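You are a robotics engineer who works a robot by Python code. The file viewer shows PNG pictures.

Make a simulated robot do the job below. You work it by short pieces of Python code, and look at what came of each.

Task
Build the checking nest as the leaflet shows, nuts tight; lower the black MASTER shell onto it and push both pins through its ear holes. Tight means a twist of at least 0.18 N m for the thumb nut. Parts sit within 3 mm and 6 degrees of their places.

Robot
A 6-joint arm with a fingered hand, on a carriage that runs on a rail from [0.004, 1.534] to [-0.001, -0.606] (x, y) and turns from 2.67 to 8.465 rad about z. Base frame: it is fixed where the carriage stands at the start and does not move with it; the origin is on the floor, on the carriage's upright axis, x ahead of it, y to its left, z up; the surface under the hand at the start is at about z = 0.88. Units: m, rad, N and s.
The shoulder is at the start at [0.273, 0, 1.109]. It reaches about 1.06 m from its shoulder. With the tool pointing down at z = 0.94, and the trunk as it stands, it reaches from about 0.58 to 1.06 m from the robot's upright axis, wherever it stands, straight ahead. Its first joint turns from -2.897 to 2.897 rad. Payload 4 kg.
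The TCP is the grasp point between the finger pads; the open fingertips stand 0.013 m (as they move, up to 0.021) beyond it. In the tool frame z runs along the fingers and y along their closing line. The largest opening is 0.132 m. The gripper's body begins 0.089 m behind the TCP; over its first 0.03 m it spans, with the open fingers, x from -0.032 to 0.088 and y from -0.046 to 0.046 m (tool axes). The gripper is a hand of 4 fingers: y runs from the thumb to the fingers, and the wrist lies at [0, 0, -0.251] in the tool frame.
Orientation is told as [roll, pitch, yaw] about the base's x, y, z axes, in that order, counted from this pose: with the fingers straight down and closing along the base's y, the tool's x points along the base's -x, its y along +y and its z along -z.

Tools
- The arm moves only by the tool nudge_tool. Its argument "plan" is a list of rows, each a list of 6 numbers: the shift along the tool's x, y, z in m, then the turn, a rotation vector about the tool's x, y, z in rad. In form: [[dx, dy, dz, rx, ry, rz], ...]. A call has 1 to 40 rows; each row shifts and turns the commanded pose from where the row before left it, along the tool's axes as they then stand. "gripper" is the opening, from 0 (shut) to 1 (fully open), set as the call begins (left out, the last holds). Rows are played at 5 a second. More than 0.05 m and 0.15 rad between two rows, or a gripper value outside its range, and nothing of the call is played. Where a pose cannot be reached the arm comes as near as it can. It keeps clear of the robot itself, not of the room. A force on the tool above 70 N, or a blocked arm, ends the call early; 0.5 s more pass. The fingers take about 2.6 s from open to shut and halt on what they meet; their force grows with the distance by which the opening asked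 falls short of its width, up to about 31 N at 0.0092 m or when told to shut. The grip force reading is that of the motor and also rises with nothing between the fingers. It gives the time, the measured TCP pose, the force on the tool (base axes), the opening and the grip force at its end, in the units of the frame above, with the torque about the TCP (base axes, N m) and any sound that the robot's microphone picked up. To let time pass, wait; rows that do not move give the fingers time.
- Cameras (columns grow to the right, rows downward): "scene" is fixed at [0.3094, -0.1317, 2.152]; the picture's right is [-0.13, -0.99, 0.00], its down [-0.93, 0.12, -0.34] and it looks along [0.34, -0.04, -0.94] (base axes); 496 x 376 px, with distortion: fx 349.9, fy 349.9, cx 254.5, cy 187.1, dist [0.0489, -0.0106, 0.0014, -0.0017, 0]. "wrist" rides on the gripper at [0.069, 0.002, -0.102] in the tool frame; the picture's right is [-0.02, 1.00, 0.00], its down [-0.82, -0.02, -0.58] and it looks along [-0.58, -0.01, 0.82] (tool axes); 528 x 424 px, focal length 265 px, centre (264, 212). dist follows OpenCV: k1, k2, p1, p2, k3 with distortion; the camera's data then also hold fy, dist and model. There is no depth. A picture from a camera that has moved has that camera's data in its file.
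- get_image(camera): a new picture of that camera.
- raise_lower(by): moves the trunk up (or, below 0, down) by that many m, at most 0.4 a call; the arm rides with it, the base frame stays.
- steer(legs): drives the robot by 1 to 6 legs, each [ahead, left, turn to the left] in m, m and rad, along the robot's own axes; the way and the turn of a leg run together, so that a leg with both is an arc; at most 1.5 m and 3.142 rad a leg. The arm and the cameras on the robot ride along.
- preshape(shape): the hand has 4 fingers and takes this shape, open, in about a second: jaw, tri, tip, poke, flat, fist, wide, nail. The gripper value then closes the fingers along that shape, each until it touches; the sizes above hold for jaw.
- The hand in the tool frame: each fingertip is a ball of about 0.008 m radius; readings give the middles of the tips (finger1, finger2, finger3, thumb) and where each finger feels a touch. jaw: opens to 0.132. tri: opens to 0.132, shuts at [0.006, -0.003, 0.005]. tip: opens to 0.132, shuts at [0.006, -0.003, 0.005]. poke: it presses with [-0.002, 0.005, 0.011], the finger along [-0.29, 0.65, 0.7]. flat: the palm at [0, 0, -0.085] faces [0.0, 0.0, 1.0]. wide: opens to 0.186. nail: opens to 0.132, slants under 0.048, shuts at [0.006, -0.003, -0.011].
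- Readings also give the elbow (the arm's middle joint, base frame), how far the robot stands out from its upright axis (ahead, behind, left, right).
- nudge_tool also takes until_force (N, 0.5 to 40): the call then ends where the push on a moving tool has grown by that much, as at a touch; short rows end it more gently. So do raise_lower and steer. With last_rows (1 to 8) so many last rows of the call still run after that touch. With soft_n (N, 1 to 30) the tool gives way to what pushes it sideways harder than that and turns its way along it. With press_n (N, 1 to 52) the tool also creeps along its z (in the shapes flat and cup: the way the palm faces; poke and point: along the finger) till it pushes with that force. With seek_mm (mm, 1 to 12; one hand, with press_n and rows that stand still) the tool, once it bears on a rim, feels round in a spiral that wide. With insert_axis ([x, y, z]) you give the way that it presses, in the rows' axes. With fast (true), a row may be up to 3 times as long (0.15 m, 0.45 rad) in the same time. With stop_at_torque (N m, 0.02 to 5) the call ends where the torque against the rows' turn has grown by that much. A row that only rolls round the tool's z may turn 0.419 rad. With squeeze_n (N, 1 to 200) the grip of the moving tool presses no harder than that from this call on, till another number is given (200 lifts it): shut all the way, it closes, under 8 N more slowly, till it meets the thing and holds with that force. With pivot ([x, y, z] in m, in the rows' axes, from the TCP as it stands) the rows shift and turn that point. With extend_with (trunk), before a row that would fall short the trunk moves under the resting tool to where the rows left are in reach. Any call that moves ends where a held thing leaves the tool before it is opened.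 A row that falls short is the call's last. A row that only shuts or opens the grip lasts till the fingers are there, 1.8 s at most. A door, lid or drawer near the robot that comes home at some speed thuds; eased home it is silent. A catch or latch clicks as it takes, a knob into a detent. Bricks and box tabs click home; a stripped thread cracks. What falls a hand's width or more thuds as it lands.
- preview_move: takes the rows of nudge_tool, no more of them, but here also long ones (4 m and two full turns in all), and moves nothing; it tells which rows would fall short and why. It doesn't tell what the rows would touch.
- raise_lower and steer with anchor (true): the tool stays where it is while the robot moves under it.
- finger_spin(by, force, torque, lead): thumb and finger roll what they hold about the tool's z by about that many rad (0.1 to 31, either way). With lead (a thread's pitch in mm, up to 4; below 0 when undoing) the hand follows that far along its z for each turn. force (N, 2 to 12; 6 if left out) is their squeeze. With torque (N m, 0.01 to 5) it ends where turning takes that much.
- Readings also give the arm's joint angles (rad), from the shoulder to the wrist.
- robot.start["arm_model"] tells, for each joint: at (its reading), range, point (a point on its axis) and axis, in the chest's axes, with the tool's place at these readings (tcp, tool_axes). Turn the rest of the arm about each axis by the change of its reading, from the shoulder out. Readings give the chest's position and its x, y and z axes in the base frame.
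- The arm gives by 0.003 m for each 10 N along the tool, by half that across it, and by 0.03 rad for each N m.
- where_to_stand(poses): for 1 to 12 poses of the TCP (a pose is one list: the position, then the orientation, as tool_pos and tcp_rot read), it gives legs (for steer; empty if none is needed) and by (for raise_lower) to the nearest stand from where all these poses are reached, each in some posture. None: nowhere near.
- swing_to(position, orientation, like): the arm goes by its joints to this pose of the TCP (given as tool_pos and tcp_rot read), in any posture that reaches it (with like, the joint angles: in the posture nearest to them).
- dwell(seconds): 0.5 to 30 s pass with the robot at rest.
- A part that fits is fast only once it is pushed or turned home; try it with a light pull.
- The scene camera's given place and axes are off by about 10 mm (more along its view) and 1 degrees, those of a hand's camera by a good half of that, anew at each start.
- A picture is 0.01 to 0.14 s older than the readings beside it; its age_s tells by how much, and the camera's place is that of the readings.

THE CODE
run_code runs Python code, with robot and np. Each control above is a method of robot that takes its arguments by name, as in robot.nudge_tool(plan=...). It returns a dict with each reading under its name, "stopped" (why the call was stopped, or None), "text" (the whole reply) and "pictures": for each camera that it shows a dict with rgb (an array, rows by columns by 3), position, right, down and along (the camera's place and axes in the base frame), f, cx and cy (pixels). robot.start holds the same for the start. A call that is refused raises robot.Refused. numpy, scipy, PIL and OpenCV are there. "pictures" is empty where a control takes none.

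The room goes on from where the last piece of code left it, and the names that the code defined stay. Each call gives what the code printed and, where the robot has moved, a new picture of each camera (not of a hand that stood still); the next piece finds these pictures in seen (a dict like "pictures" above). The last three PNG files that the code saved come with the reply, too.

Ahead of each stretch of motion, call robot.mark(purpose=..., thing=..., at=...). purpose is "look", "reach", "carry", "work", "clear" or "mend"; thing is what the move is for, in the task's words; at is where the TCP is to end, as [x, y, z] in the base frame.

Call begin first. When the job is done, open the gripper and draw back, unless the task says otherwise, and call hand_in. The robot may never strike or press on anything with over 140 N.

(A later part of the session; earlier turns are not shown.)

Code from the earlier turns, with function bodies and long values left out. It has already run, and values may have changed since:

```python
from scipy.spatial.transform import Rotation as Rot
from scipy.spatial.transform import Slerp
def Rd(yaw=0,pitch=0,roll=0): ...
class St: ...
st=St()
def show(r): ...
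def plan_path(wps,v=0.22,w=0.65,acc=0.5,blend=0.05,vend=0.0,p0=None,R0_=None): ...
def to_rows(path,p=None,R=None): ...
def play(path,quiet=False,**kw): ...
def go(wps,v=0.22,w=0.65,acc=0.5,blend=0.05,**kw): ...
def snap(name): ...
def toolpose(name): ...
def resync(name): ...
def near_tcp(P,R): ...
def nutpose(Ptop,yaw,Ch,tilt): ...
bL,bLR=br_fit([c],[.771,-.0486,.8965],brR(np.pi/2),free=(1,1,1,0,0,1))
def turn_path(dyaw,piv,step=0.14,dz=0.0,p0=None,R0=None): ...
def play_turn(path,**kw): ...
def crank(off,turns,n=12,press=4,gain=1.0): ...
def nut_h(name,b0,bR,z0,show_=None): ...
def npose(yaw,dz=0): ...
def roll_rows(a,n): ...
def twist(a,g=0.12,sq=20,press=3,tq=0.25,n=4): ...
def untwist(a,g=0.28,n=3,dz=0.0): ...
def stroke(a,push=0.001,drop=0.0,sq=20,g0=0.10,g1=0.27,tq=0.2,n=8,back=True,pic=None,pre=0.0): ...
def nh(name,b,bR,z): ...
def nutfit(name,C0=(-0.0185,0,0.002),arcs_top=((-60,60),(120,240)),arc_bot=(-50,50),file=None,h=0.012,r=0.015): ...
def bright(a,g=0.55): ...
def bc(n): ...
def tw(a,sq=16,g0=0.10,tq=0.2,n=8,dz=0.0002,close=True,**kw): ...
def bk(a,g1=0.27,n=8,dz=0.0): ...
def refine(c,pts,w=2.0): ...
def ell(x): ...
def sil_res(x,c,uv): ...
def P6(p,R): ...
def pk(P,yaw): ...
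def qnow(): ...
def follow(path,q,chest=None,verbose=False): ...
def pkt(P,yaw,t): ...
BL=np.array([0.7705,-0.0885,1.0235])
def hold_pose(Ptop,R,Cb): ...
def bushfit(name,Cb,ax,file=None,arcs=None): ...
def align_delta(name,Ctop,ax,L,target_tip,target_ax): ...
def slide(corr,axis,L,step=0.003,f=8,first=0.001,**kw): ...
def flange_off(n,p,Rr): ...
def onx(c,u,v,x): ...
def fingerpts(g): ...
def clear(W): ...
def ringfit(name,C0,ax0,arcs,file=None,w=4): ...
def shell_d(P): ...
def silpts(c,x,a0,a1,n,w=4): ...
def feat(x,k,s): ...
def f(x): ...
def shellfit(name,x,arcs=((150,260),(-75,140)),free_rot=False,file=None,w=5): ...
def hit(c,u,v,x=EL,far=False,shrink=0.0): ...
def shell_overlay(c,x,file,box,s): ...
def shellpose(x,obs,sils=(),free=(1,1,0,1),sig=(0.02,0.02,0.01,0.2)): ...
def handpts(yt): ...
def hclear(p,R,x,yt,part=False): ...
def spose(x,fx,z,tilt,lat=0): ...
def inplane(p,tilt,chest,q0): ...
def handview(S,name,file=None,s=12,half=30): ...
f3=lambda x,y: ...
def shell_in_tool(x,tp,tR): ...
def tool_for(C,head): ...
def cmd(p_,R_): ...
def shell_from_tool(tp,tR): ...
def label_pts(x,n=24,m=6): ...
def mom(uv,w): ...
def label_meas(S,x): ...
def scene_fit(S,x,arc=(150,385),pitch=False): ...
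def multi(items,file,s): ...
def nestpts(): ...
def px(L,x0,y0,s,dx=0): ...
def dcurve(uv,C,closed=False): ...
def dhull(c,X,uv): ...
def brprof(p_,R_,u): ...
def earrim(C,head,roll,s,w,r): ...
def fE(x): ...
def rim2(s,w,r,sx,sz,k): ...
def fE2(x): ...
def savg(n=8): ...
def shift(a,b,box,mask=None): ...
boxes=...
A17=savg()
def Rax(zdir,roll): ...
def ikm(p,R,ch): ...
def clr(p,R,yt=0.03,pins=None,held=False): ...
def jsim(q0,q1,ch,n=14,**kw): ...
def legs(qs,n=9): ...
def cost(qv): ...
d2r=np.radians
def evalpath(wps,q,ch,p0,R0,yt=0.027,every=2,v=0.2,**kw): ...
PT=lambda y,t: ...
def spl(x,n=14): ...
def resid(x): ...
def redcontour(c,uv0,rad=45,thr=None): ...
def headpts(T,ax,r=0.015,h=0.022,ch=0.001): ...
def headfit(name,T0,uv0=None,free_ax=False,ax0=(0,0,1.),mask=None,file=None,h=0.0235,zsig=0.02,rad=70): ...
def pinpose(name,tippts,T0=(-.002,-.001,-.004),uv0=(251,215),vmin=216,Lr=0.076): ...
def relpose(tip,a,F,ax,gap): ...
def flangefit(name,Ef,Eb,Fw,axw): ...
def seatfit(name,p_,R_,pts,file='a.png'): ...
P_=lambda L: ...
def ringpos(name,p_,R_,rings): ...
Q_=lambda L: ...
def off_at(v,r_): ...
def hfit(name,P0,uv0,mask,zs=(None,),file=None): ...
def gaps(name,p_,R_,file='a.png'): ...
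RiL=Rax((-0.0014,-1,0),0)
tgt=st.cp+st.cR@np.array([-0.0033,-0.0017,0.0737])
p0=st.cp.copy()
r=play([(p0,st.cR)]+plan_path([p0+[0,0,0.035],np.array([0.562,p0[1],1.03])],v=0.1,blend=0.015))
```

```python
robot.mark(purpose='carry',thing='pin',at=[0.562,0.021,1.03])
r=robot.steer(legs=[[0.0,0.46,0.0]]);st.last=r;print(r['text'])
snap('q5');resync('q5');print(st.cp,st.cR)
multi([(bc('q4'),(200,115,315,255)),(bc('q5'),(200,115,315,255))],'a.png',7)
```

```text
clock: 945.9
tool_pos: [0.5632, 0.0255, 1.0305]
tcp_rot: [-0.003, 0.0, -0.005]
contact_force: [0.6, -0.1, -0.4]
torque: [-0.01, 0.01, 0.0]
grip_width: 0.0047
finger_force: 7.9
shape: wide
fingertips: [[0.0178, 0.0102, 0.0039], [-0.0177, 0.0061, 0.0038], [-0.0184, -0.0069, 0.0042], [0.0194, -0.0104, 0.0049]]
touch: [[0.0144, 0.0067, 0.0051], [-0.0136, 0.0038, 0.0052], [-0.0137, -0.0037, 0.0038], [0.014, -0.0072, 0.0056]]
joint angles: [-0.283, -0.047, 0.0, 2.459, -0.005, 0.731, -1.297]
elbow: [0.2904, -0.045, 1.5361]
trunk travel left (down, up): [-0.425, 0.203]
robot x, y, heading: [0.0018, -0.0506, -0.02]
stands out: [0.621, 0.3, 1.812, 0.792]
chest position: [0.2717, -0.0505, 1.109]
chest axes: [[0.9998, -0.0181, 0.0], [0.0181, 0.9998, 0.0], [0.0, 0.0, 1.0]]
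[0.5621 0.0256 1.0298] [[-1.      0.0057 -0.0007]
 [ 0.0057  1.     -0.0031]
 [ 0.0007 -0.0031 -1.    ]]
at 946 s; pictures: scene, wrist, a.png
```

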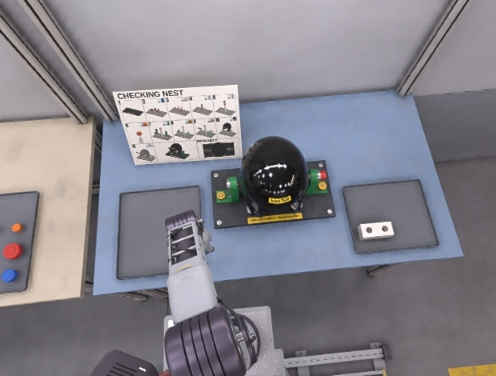

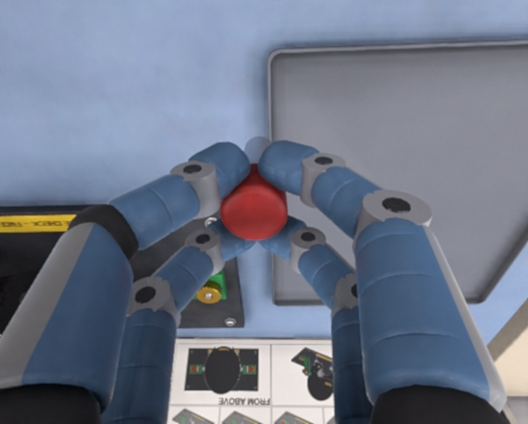

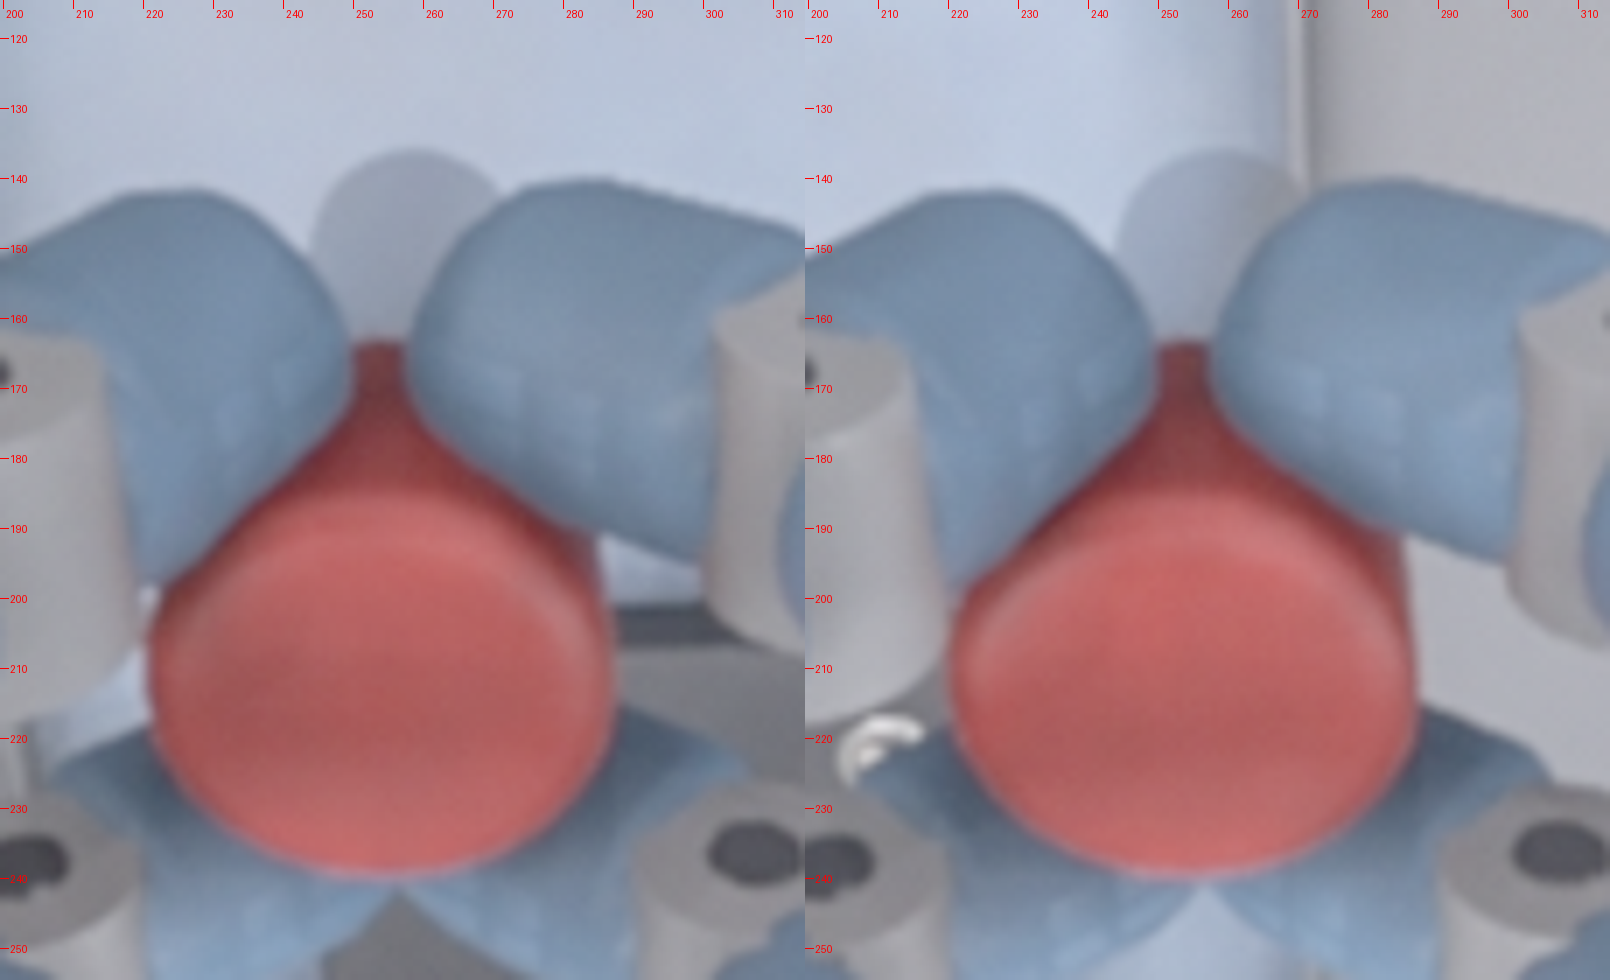

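```python
tipq=px([(310,250),(330,190),(370,157),(415,148),(465,162),(498,190)],200,115,7)
T,a=pinpose('q4',tipq,T0=(-.002,0,-.0043),uv0=(254,212),vmin=205,Lr=0.075)
CHB=(0.2717,-0.0505,1.109)
axL=np.array([-0.0014,-1,0]);FL=BL+[0,0.01,0]
v=np.cross(a,[0,0,1.]);dR=Rot.from_rotvec(v).as_matrix();Rn=RiL@dR;tip=T+0.08*a
pn=FL-0.011*axL-Rn@tip+[0,0,0.0008];print(pn,Rn@a)
wl=[(np.array([0.66,0.055,1.06]),Rd(d2r(45))@Rot.from_rotvec([0,d2r(30),0]).as_matrix()),(np.array([0.757,0.042,1.033]),Rd(d2r(85))@Rot.from_rotvec([0,d2r(82),0]).as_matrix()),(pn,Rn)]
path,Q=evalpath(wl,qnow(),CHB,st.cp,st.cR,pins=(),held=True,yt=.012,every=4,v=0.21)
pv=robot.preview_move(plan=to_rows(path+plan_path([pn+0.07*axL],p0=pn,R0_=Rn)))['text'];print(pv)
if pv.startswith('every row'):
    robot.mark(purpose='carry',thing='pin',at=[round(float(v),3) for v in pn])
    r=play(path);print(r['fingertips'])
    snap('q6');multi([(bc('q6'),(195,70,325,255))],'a.png',7)
    multi([(robot.get_image(camera='scene')['pictures']['scene'],(165,165,245,210))],'c.png',14)
```

```text
top [-0.0017 -0.0003 -0.0048] axis [-0.0028  0.0067  1.    ] tip [-0.0019  0.0003  0.0752] res 0.42 0.1
[0.7704 0.0077 1.026 ] [-0.0014 -1.     -0.    ]
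{'err': np.float64(0.0), 'marg': [2.28, 1.13, 0.13, 1.78, 0.17, 0.94], 'step': np.float64(0.1), 'j5min': np.float64(0.75)} 20
   [0.565 0.026 1.031] [-0.26 -0.03  2.44 -0.01  0.75 -1.32] [ 162.  174. 1000.   70.]
   [0.613 0.041 1.046] [-0.32  0.19  2.14 -0.09  1.08 -1.6 ] [ 156.  135. 1000.   87.]
   [0.664 0.054 1.058] [-0.4   0.42  1.84 -0.23  1.4  -1.88] [ 161.  131. 1000.  108.]
   [0.708 0.049 1.047] [-0.52  0.66  1.67 -0.54  1.65 -1.94] [ 129.   88. 1000.  116.]
   [0.751 0.043 1.035] [-0.59  0.86  1.61 -0.87  1.82 -2.06] [  96.   43. 1000.  125.]
   [0.77  0.008 1.026] [-0.56  0.93  1.69 -1.08  1.84 -2.03] [  58.   13. 1000.   90.]
every row is in reach
fingertips at the last pose, as now bent (base frame): [[0.761, -0.065, 1.045], [0.765, -0.065, 1.009], [0.778, -0.065, 1.009], [0.781, -0.066, 1.046]]
t 950.2 pos [0.7706, 0.0094, 1.0252] rot [-2.405, 1.565, -0.825] F [0.2, 0.9, -0.5] T [0.02, 0.0, 0.01] w 0.0041 gf 8.2 stop None
    touch: [[0.0134, 0.0074, 0.0037], [-0.0143, 0.003, 0.0038], [-0.0152, -0.0034, 0.0035], [0.0136, -0.0058, 0.0045]]
    joints allow a turn about the tool's z of: [4.887, -0.873]
[[0.0176, 0.0091, 0.0039], [-0.0177, 0.0061, 0.0038], [-0.0184, -0.0069, 0.0042], [0.0189, -0.0091, 0.0047]]
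at 950 s; pictures: scene, wrist, a.png, c.png
```

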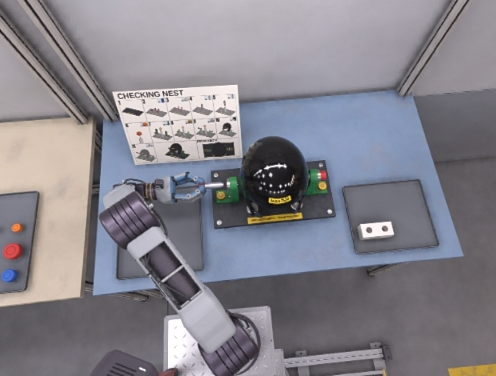

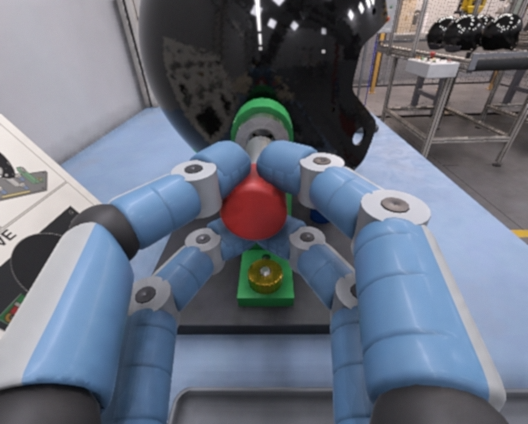

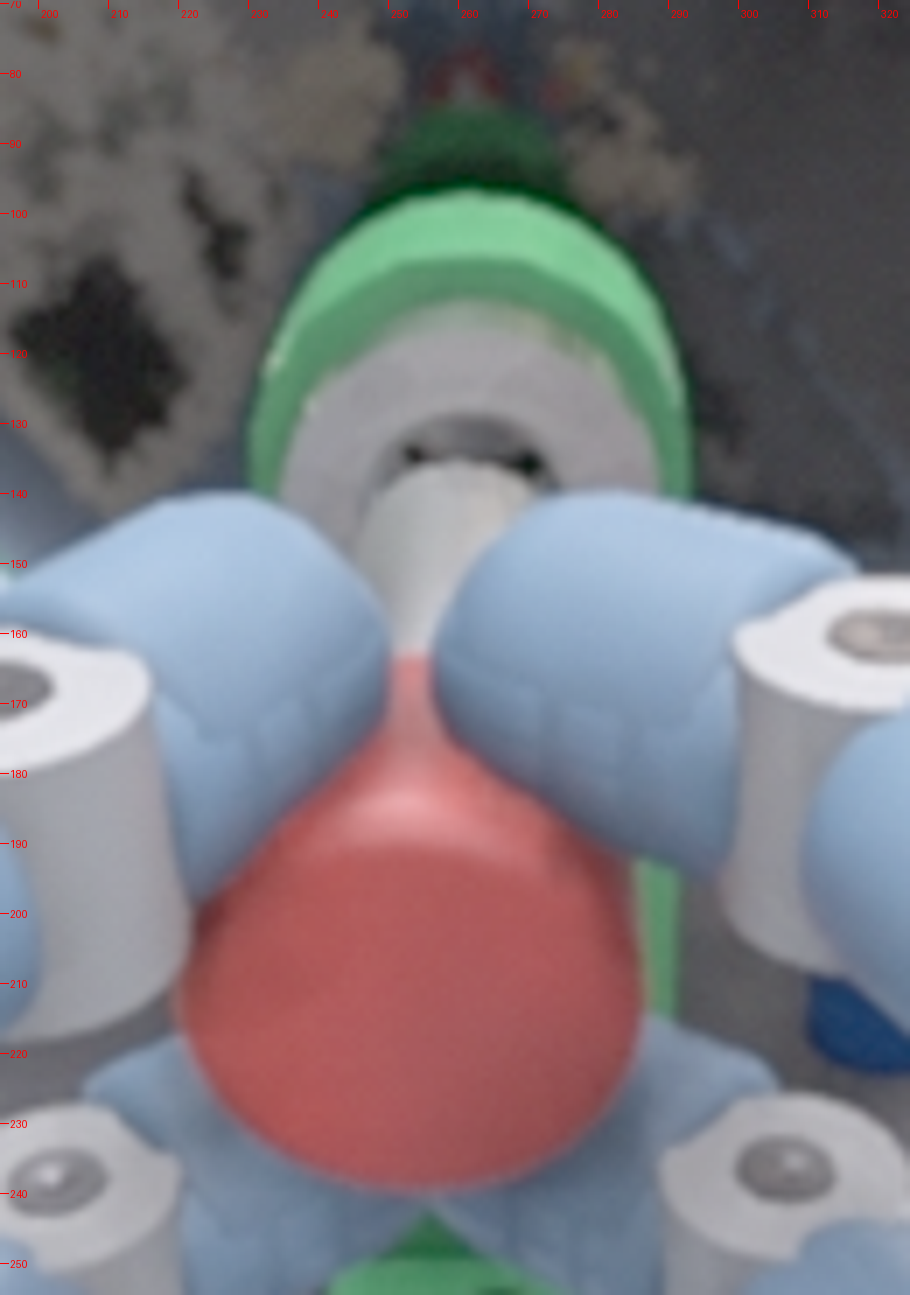

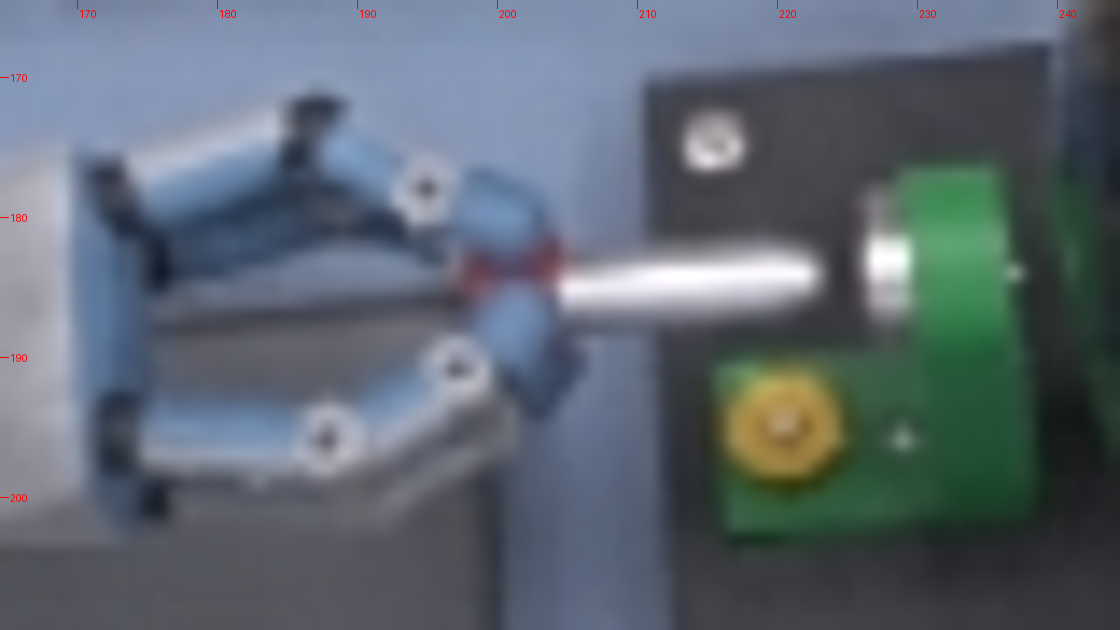

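```python
T,a=pinpose('q6',Q_([(358,550),(378,503),(415,472),(460,461),(500,468),(535,492)]),T0=(-.002,0,-.0043),uv0=(254,212),vmin=214,Lr=0.075)
Ff,ax=flangefit('q6',Q_([(283,485),(303,420),(355,362),(420,333),(475,328),(540,338),(605,380),(645,440),(660,490)]),Q_([(372,490),(395,443),(435,417),(475,412),(520,428),(555,475)]),FL,axL)
e=Ff-(T+0.075*a);ecr=e-ax*(e@ax);print('across',ecr,'along',e@ax,'shoulder to flange',(Ff-T-0.022*a)@ax,'angle',np.degrees(np.arccos(a@ax)))
```

```text
top [-0.0023 -0.0008 -0.004 ] axis [0.0039 0.0298 0.9995] tip [-0.002   0.0016  0.076 ] res 0.41 0.12
flange in tool: expected [-0.0032  0.001   0.0896] seen [-0.0042  0.0018  0.0896  0.0104] [-0.1 -0.   0.3  0.6  0.7  0.2 -0.1 -0.2 -0.7 -0.2 -0.5 -0.6 -0.6 -0.3  0.6 -0.   0.4] axis [-0.0045  0.0089  1.    ]
across [-0.0021  0.0002 -0.    ] along 0.01863281162515854 shoulder to flange 0.07161934502947968 angle 1.291629043872932
at 950 s; pictures: none, as the robot has not moved
```

```python
pn,Rn=relpose(T+0.08*a,a,Ff+[-0.0003,0,0],ax,0.004)
travel=0.004+0.058-0.0004
robot.mark(purpose='work',thing='pin',at=[round(float(v),3) for v in pn+travel*axL])
p0=st.cp.copy();sl=Slerp([0,1],Rot.from_matrix([st.cR,Rn]))
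path=[(p0+(pn-p0)*t,sl(t).as_matrix()) for t in(0.4,0.8,1.0)]+[(pn+axL*travel*k/15,Rn) for k in range(1,16)]
r=play(path,until_force=5);print(r['fingertips'])
snap('q7');multi([(bc('q6'),(195,110,315,255)),(bc('q7'),(195,110,315,255))],'a.png',6)
multi([(dict(rgb=savg(4).astype(np.uint8)),(195,170,255,205))],'c.png',20)
```

```text
t 954.3 pos [0.7691, -0.0635, 1.0243] rot [-0.275, 1.564, 1.321] F [-0.2, -0.2, -2.5] T [0.05, -0.02, 0.01] w 0.0041 gf 8.3 stop None
    touch: [[0.0127, 0.0071, 0.0049], [-0.0142, 0.0033, 0.0051], [-0.0147, -0.0044, 0.0042], [0.0145, -0.006, 0.0031]]
    joints allow a turn about the tool's z of: [4.887, -1.047]
[[0.0176, 0.0091, 0.0039], [-0.0177, 0.0061, 0.0038], [-0.0184, -0.0069, 0.0042], [0.0189, -0.0091, 0.0047]]
at 954 s; pictures: scene, wrist, a.png, c.png
```

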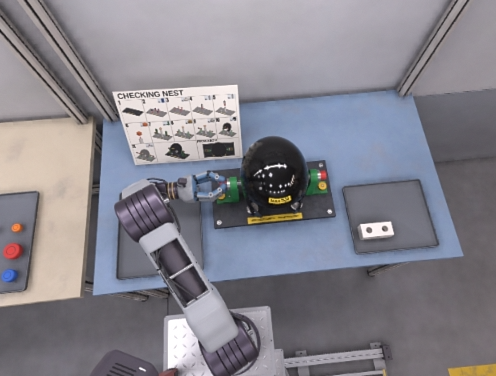

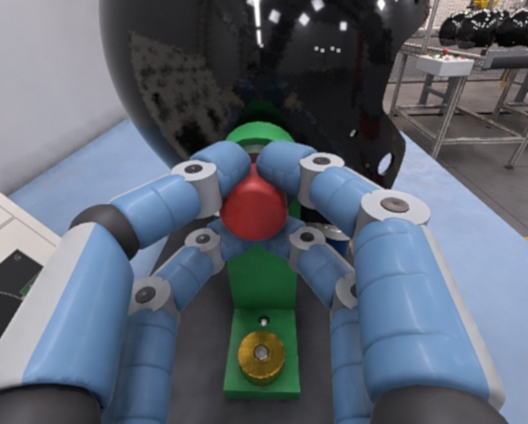

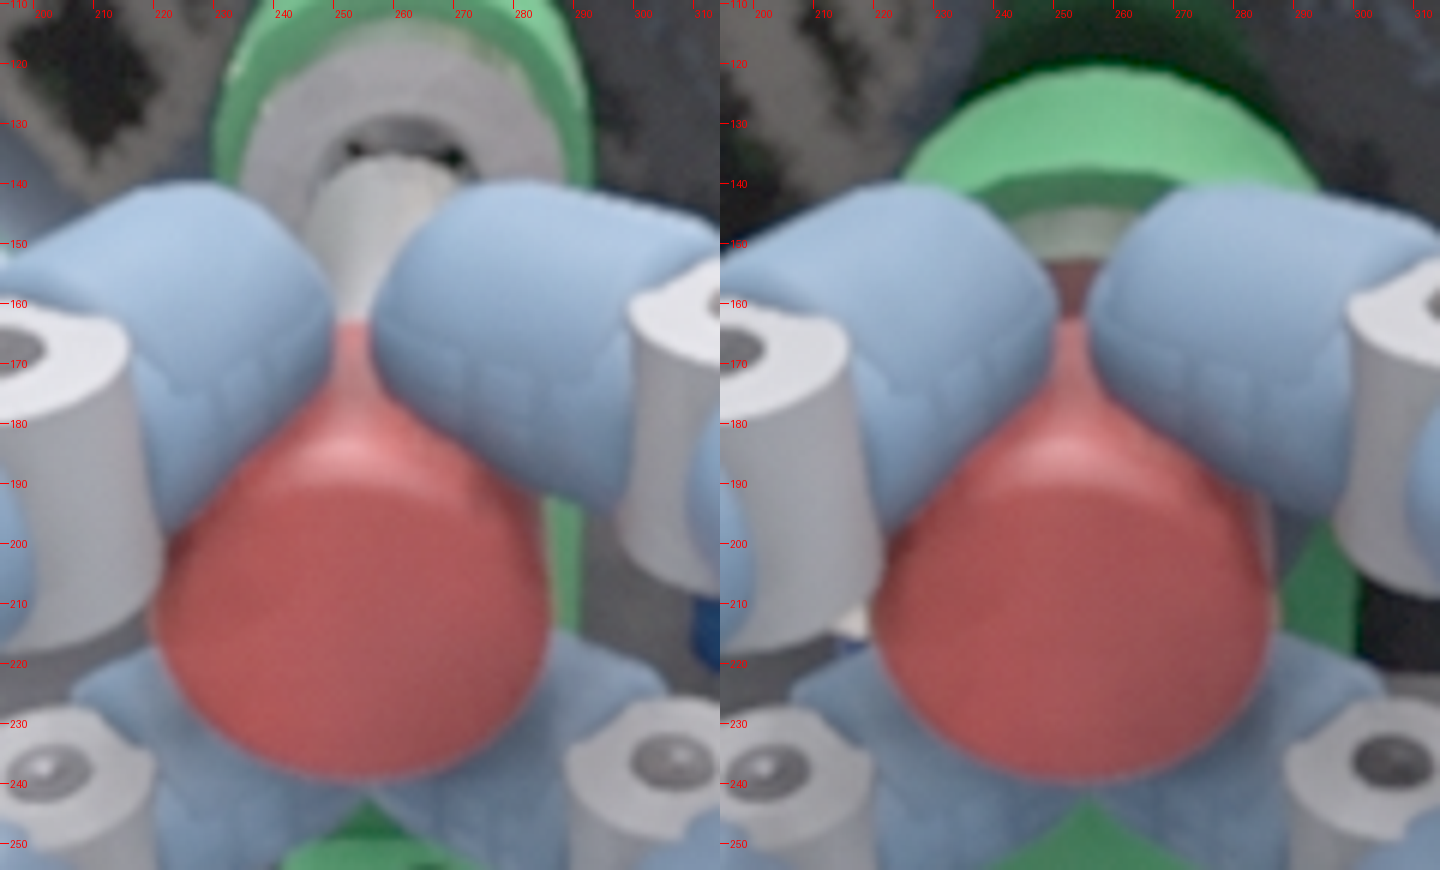

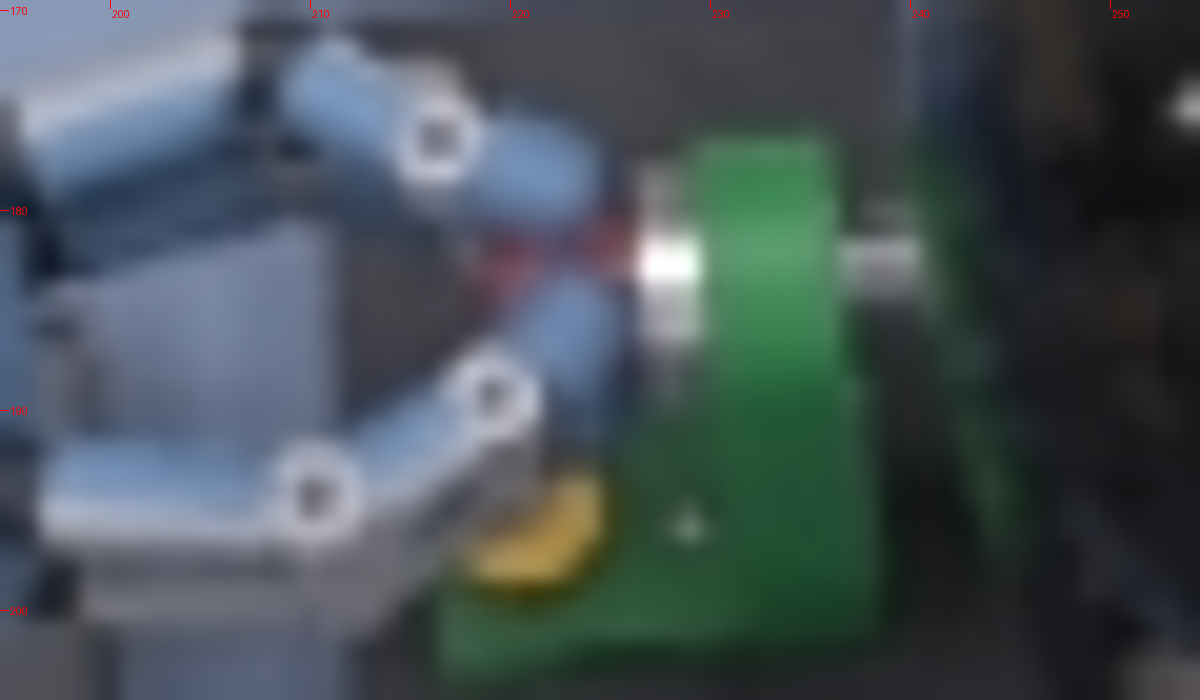

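```python
r=slide([0,0,-0.0005],axL,0.0015,step=0.0008,f=3,first=0.0007)
robot.mark(purpose='clear',thing='pin',at=[0.77,-0.02,1.07])
p0=st.cp.copy()
r=play([(p0,st.cR)]*4,gripper=0.25);print(r['fingertips'])
RlL=Rax((0,-np.cos(d2r(70)),-np.sin(d2r(70))),0)
if r['grip_width']>0.036:
    wps=[(p0-axL*0.025+[0,0,0.002],st.cR),(np.array([0.770,-0.018,1.072]),Rax((0,-np.cos(d2r(35)),-np.sin(d2r(35))),0)),(np.array([0.770,-0.046,1.085]),RlL)]
    path,Q=evalpath(wps,qnow(),CHB,st.cp,st.cR,pins=(),yt=.031,every=3,blend=0.015)
    pv=robot.preview_move(plan=to_rows(path))['text'];print(pv)
```

```text
t 954.9 pos [0.7682, -0.0634, 1.0237] rot [-0.275, 1.564, 1.321] F [-0.9, 0.4, -2.3] T [0.03, -0.01, -0.02] w 0.0041 gf 8.2 stop None
    touch: [[0.0133, 0.0066, 0.0051], [-0.0139, 0.0029, 0.0044], [-0.0151, -0.0042, 0.0043], [0.0138, -0.0058, 0.0037]]
    joints allow a turn about the tool's z of: [4.887, -1.047]
t 956.5 pos [0.7682, -0.0634, 1.0237] rot [-0.358, 1.563, 1.238] F [0.1, 0.6, 0.0] T [0.0, -0.05, 0.02] w 0.0461 gf 0.0 stop None
    mean force: [0.12, 0.13, -0.46]
    joints allow a turn about the tool's z of: [4.887, -1.047]
[[0.0181, 0.0323, 0.0059], [-0.0181, 0.032, 0.0049], [-0.0182, -0.0319, 0.0047], [0.0178, -0.0313, 0.0058]]
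{'err': np.float64(0.0), 'marg': [2.37, 1.18, 0.72, 1.7, 0.26, 0.25], 'step': np.float64(0.11), 'j5min': np.float64(1.08)} 12
   [ 0.769 -0.055  1.024] [-0.47  0.88  1.82 -1.17  1.75 -1.97] [  59.   13. 1000.   91.]
   [ 0.769 -0.029  1.049] [-0.49  0.7   1.81 -1.01  1.58 -2.12] [  80.   40. 1000.  139.]
   [ 0.77  -0.022  1.074] [-0.42  0.51  1.81 -0.8   1.36 -2.33] [  82.   52. 1000.  166.]
   [ 0.77  -0.04   1.082] [-0.25  0.36  1.84 -0.52  1.13 -2.63] [  62.   43. 1000.  179.]
   [ 0.77  -0.046  1.085] [-0.18  0.32  1.84 -0.39  1.08 -2.76] [  56.   41. 1000.  183.]
every row is in reach
fingertips at the last pose, as now bent (base frame): [[0.739, -0.064, 1.086], [0.739, -0.03, 1.074], [0.803, -0.03, 1.075], [0.802, -0.064, 1.086]]
at 956 s; pictures: scene, wrist
```

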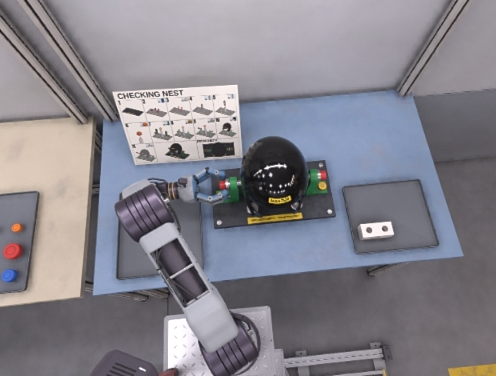

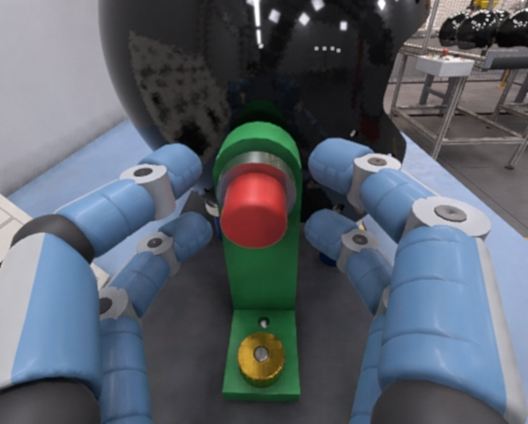

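```python
robot.mark(purpose='clear',thing='pin',at=[0.77,-0.046,1.085])
r=play(path);snap('q8');c,bl,ol,offat=gaps('q8',bL,bLR)
multi([(bc('q8'),(195,0,325,200))],'b.png',6)
A19=savg(6)
for k,b in boxes.items(): print(k,shift(A17,A19,b))
```

```text
t 959.1 pos [0.7707, -0.0434, 1.087] rot [0.001, 0.353, 1.571] F [0.2, 0.3, 0.2] T [-0.01, -0.03, 0.02] w 0.0458 gf 0.1 stop None
    joints allow a turn about the tool's z of: [5.76, -0.175]
bracket [ 0.7689 -0.0482  0.8965] [-0.      0.      1.5715] n 96 med 0.21
a.png box (207, 99, 311, 181) s 9
label [0.04 0.01]
rear [-0.01 -0.02]
left [0.14 0.05]
right [-0.01 -0.01]
lights [0.02 0.  ]
bracket [-0.5  -0.08]
at 959 s; pictures: scene, wrist, a.png, b.png
```

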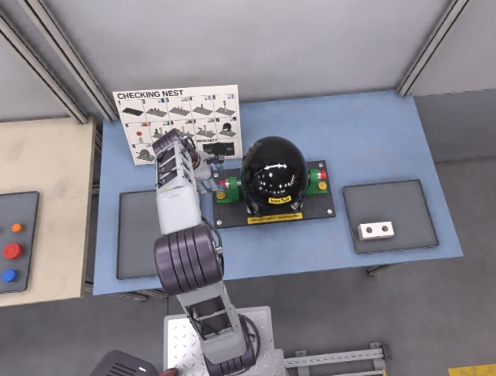

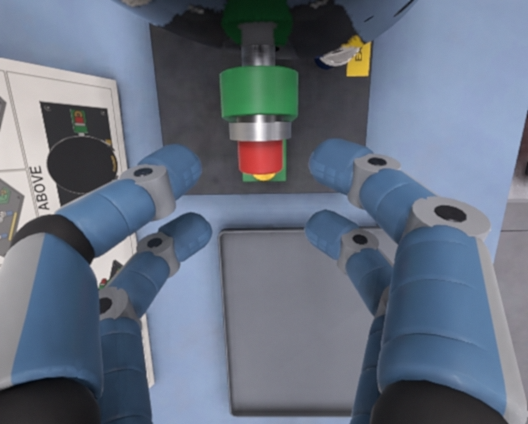

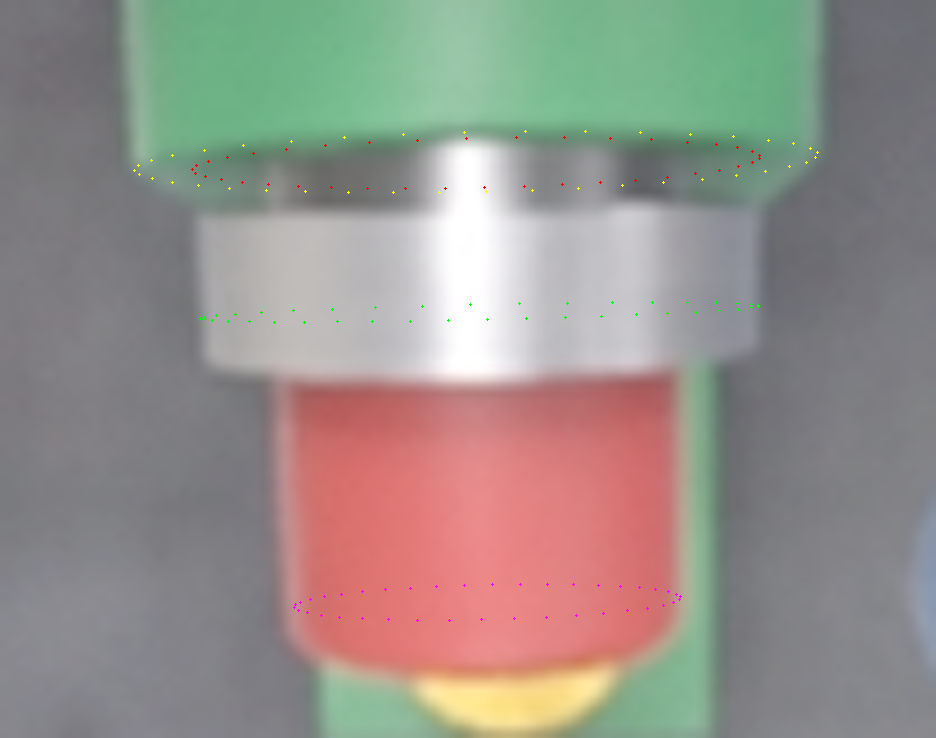

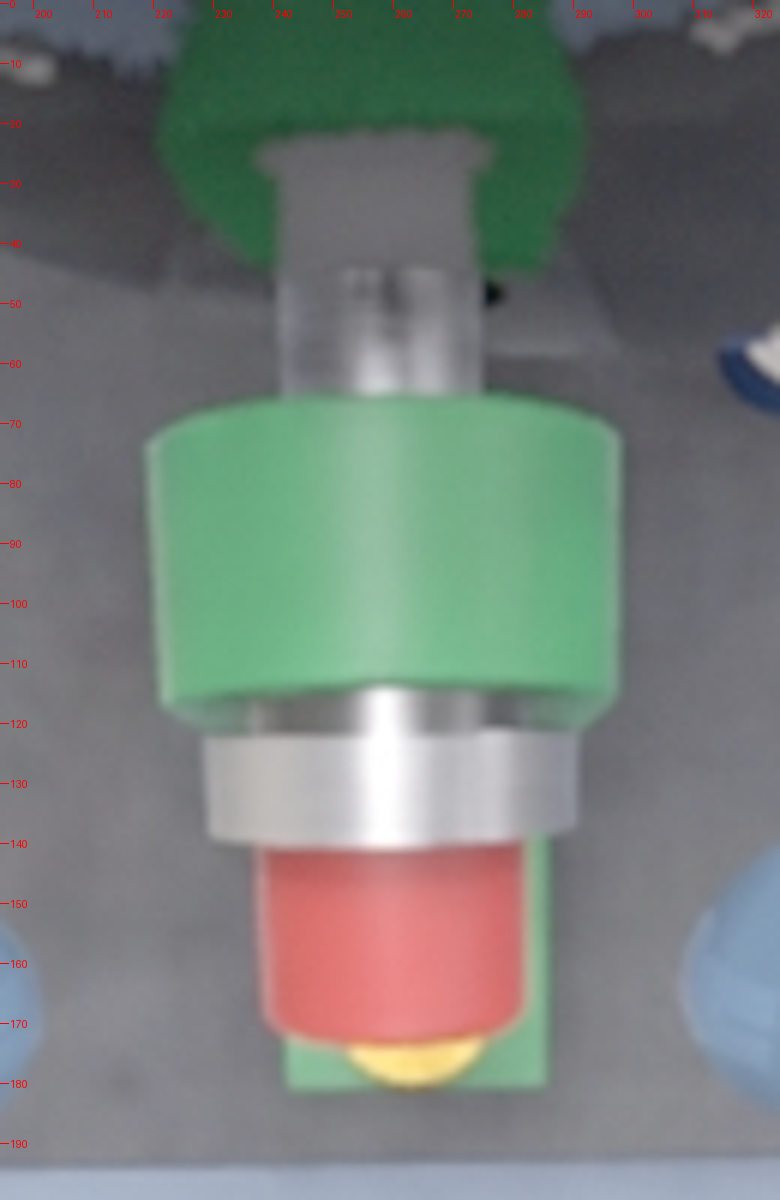

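```python
print('flange back',offat(121.6,.02),'face',offat(141,.02),'head end',offat(173.5,.0143))
tp,tR=toolpose('q8');ol_=ol.copy()
tipc=bl+ol_*(0.0344+0.008)
pc=st.cp+(tipc-tR@np.array([0.018,0,0.005])-tp);print(pc)
robot.mark(purpose='work',thing='pin',at=[round(float(v),3) for v in pc-ol_*0.004])
r=go([pc+ol_*0.009+[0,0,0.03],pc+ol_*0.008,pc+ol_*0.003],v=0.07,blend=0.008,gripper=0.03)
r=slide([0,0,0],-ol_,0.0066,step=0.001,f=3)
snap('q9');c,b2,o2,offat=gaps('q9',bL,bLR)
```

```text
flange back 4.1 face 14.8 head end 34.3
[ 0.7685 -0.0286  1.0216]
t 961.0 pos [0.7696, -0.0232, 1.0215] rot [0.0, 0.344, 1.571] F [-0.8, -0.1, 0.1] T [0.0, 0.01, 0.02] w 0.005 gf 0.0 stop None
    joints allow a turn about the tool's z of: [5.585, -0.349]
t 962.6 pos [0.7699, -0.0306, 1.0219] rot [0.0, 0.344, 1.571] F [-0.1, 0.8, 0.0] T [0.0, 0.01, 0.0] w 0.0055 gf 0.1 stop None
    touch: [[0.0236, 0.0093, 0.0119], -, -, -]
    joints allow a turn about the tool's z of: [5.585, -0.349]
bracket [ 0.77   -0.0492  0.8945] [-0.      0.      1.5654] n 29 med 0.14
a.png box (174, 28, 326, 157) s 9
at 963 s; pictures: scene, wrist, a.png
```

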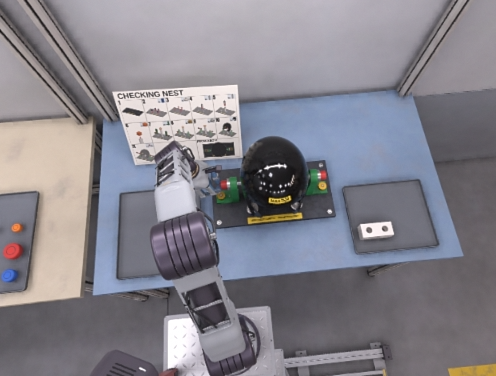

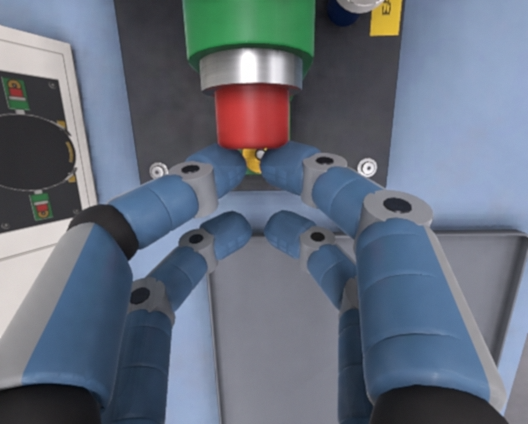

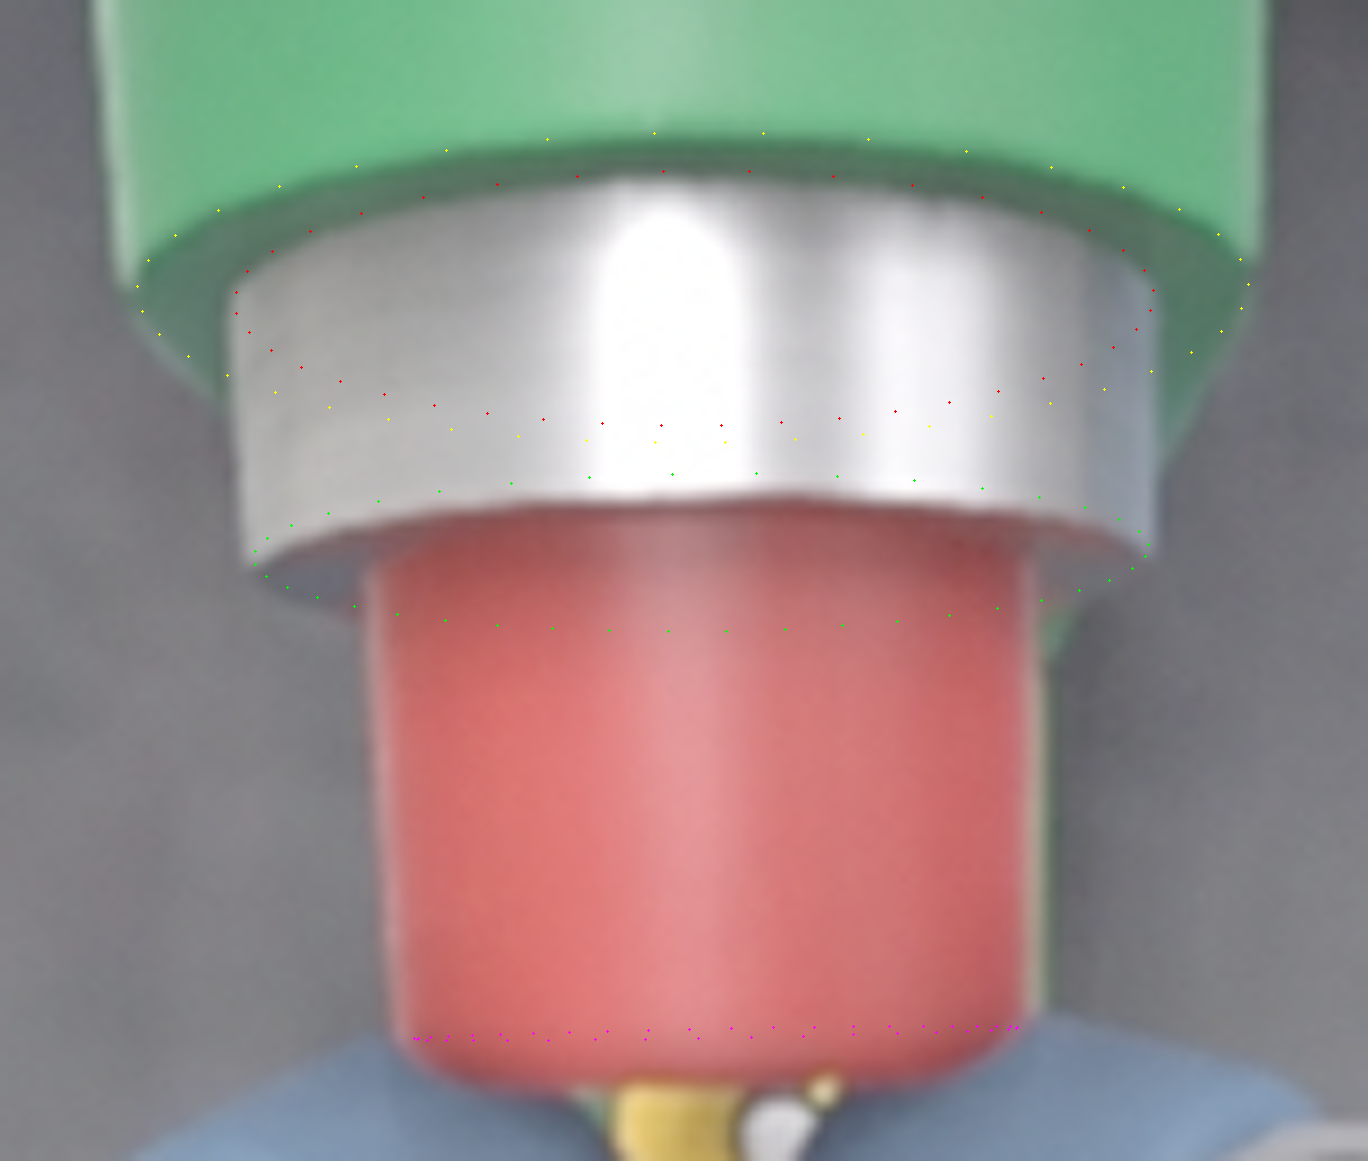

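```python
robot.mark(purpose='clear',thing='pin',at=[0.75,0.0,1.15])
p0=st.cp.copy();r=play([(p0+ol_*d,st.cR) for d in(0.001,0.003,0.008,0.016)])
snap('q10');c,b2,o2,offat=gaps('q10',bL,bLR,'b.png')
r=go([np.array([0.768,0.0,1.06]),np.array([0.76,0.0,1.16])],v=0.16,blend=0.02,gripper=1.0,squeeze_n=200)
r=robot.dwell(seconds=1.5);st.last=r;show(r)
snap('q11');c,b2,o2,offat=gaps('q11',bL,bLR)
A20=savg(8)
multi([(dict(rgb=bright(A20.astype(np.uint8))),(200,125,345,240))],'c.png',10)
for k,b in boxes.items(): print(k,shift(A17,A20,b))
```

```text
t 963.9 pos [0.7698, -0.0138, 1.022] rot [0.0, 0.346, 1.571] F [-0.2, -0.7, -0.1] T [-0.02, -0.03, 0.01] w 0.005 gf 0.1 stop None
    joints allow a turn about the tool's z of: [5.585, -0.349]
bracket [ 0.7708 -0.0488  0.8957] [-0.     -0.      1.5631] n 47 med 0.11
b.png box (167, 0, 326, 122) s 9
t 965.7 pos [0.7606, 0.0005, 1.159] rot [0.0, 0.344, 1.571] F [0.7, -0.8, 1.0] T [0.01, 0.02, -0.01] w 0.1012 gf 0.1 stop None
    joints allow a turn about the tool's z of: [5.76, -0.175]
t 967.2 pos [0.7606, 0.0006, 1.159] rot [0.0, 0.344, 1.571] F [1.5, -0.7, 0.1] T [-0.05, 0.01, -0.01] w 0.1859 gf 0.0 stop None
    mean force: [-0.24, -0.12, 0.31]
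bracket [ 0.7682 -0.0475  0.897 ] [0.     0.     1.5672] n 161 med 0.12
a.png box (207, 43, 291, 119) s 9
label [0.04 0.01]
rear [-0.   -0.02]
left [ 0.03 -0.04]
right [-0.02 -0.01]
lights [-0.    0.01]
bracket [-0.17 -0.1 ]
at 967 s; pictures: scene, wrist, b.png, a.png, c.png
```

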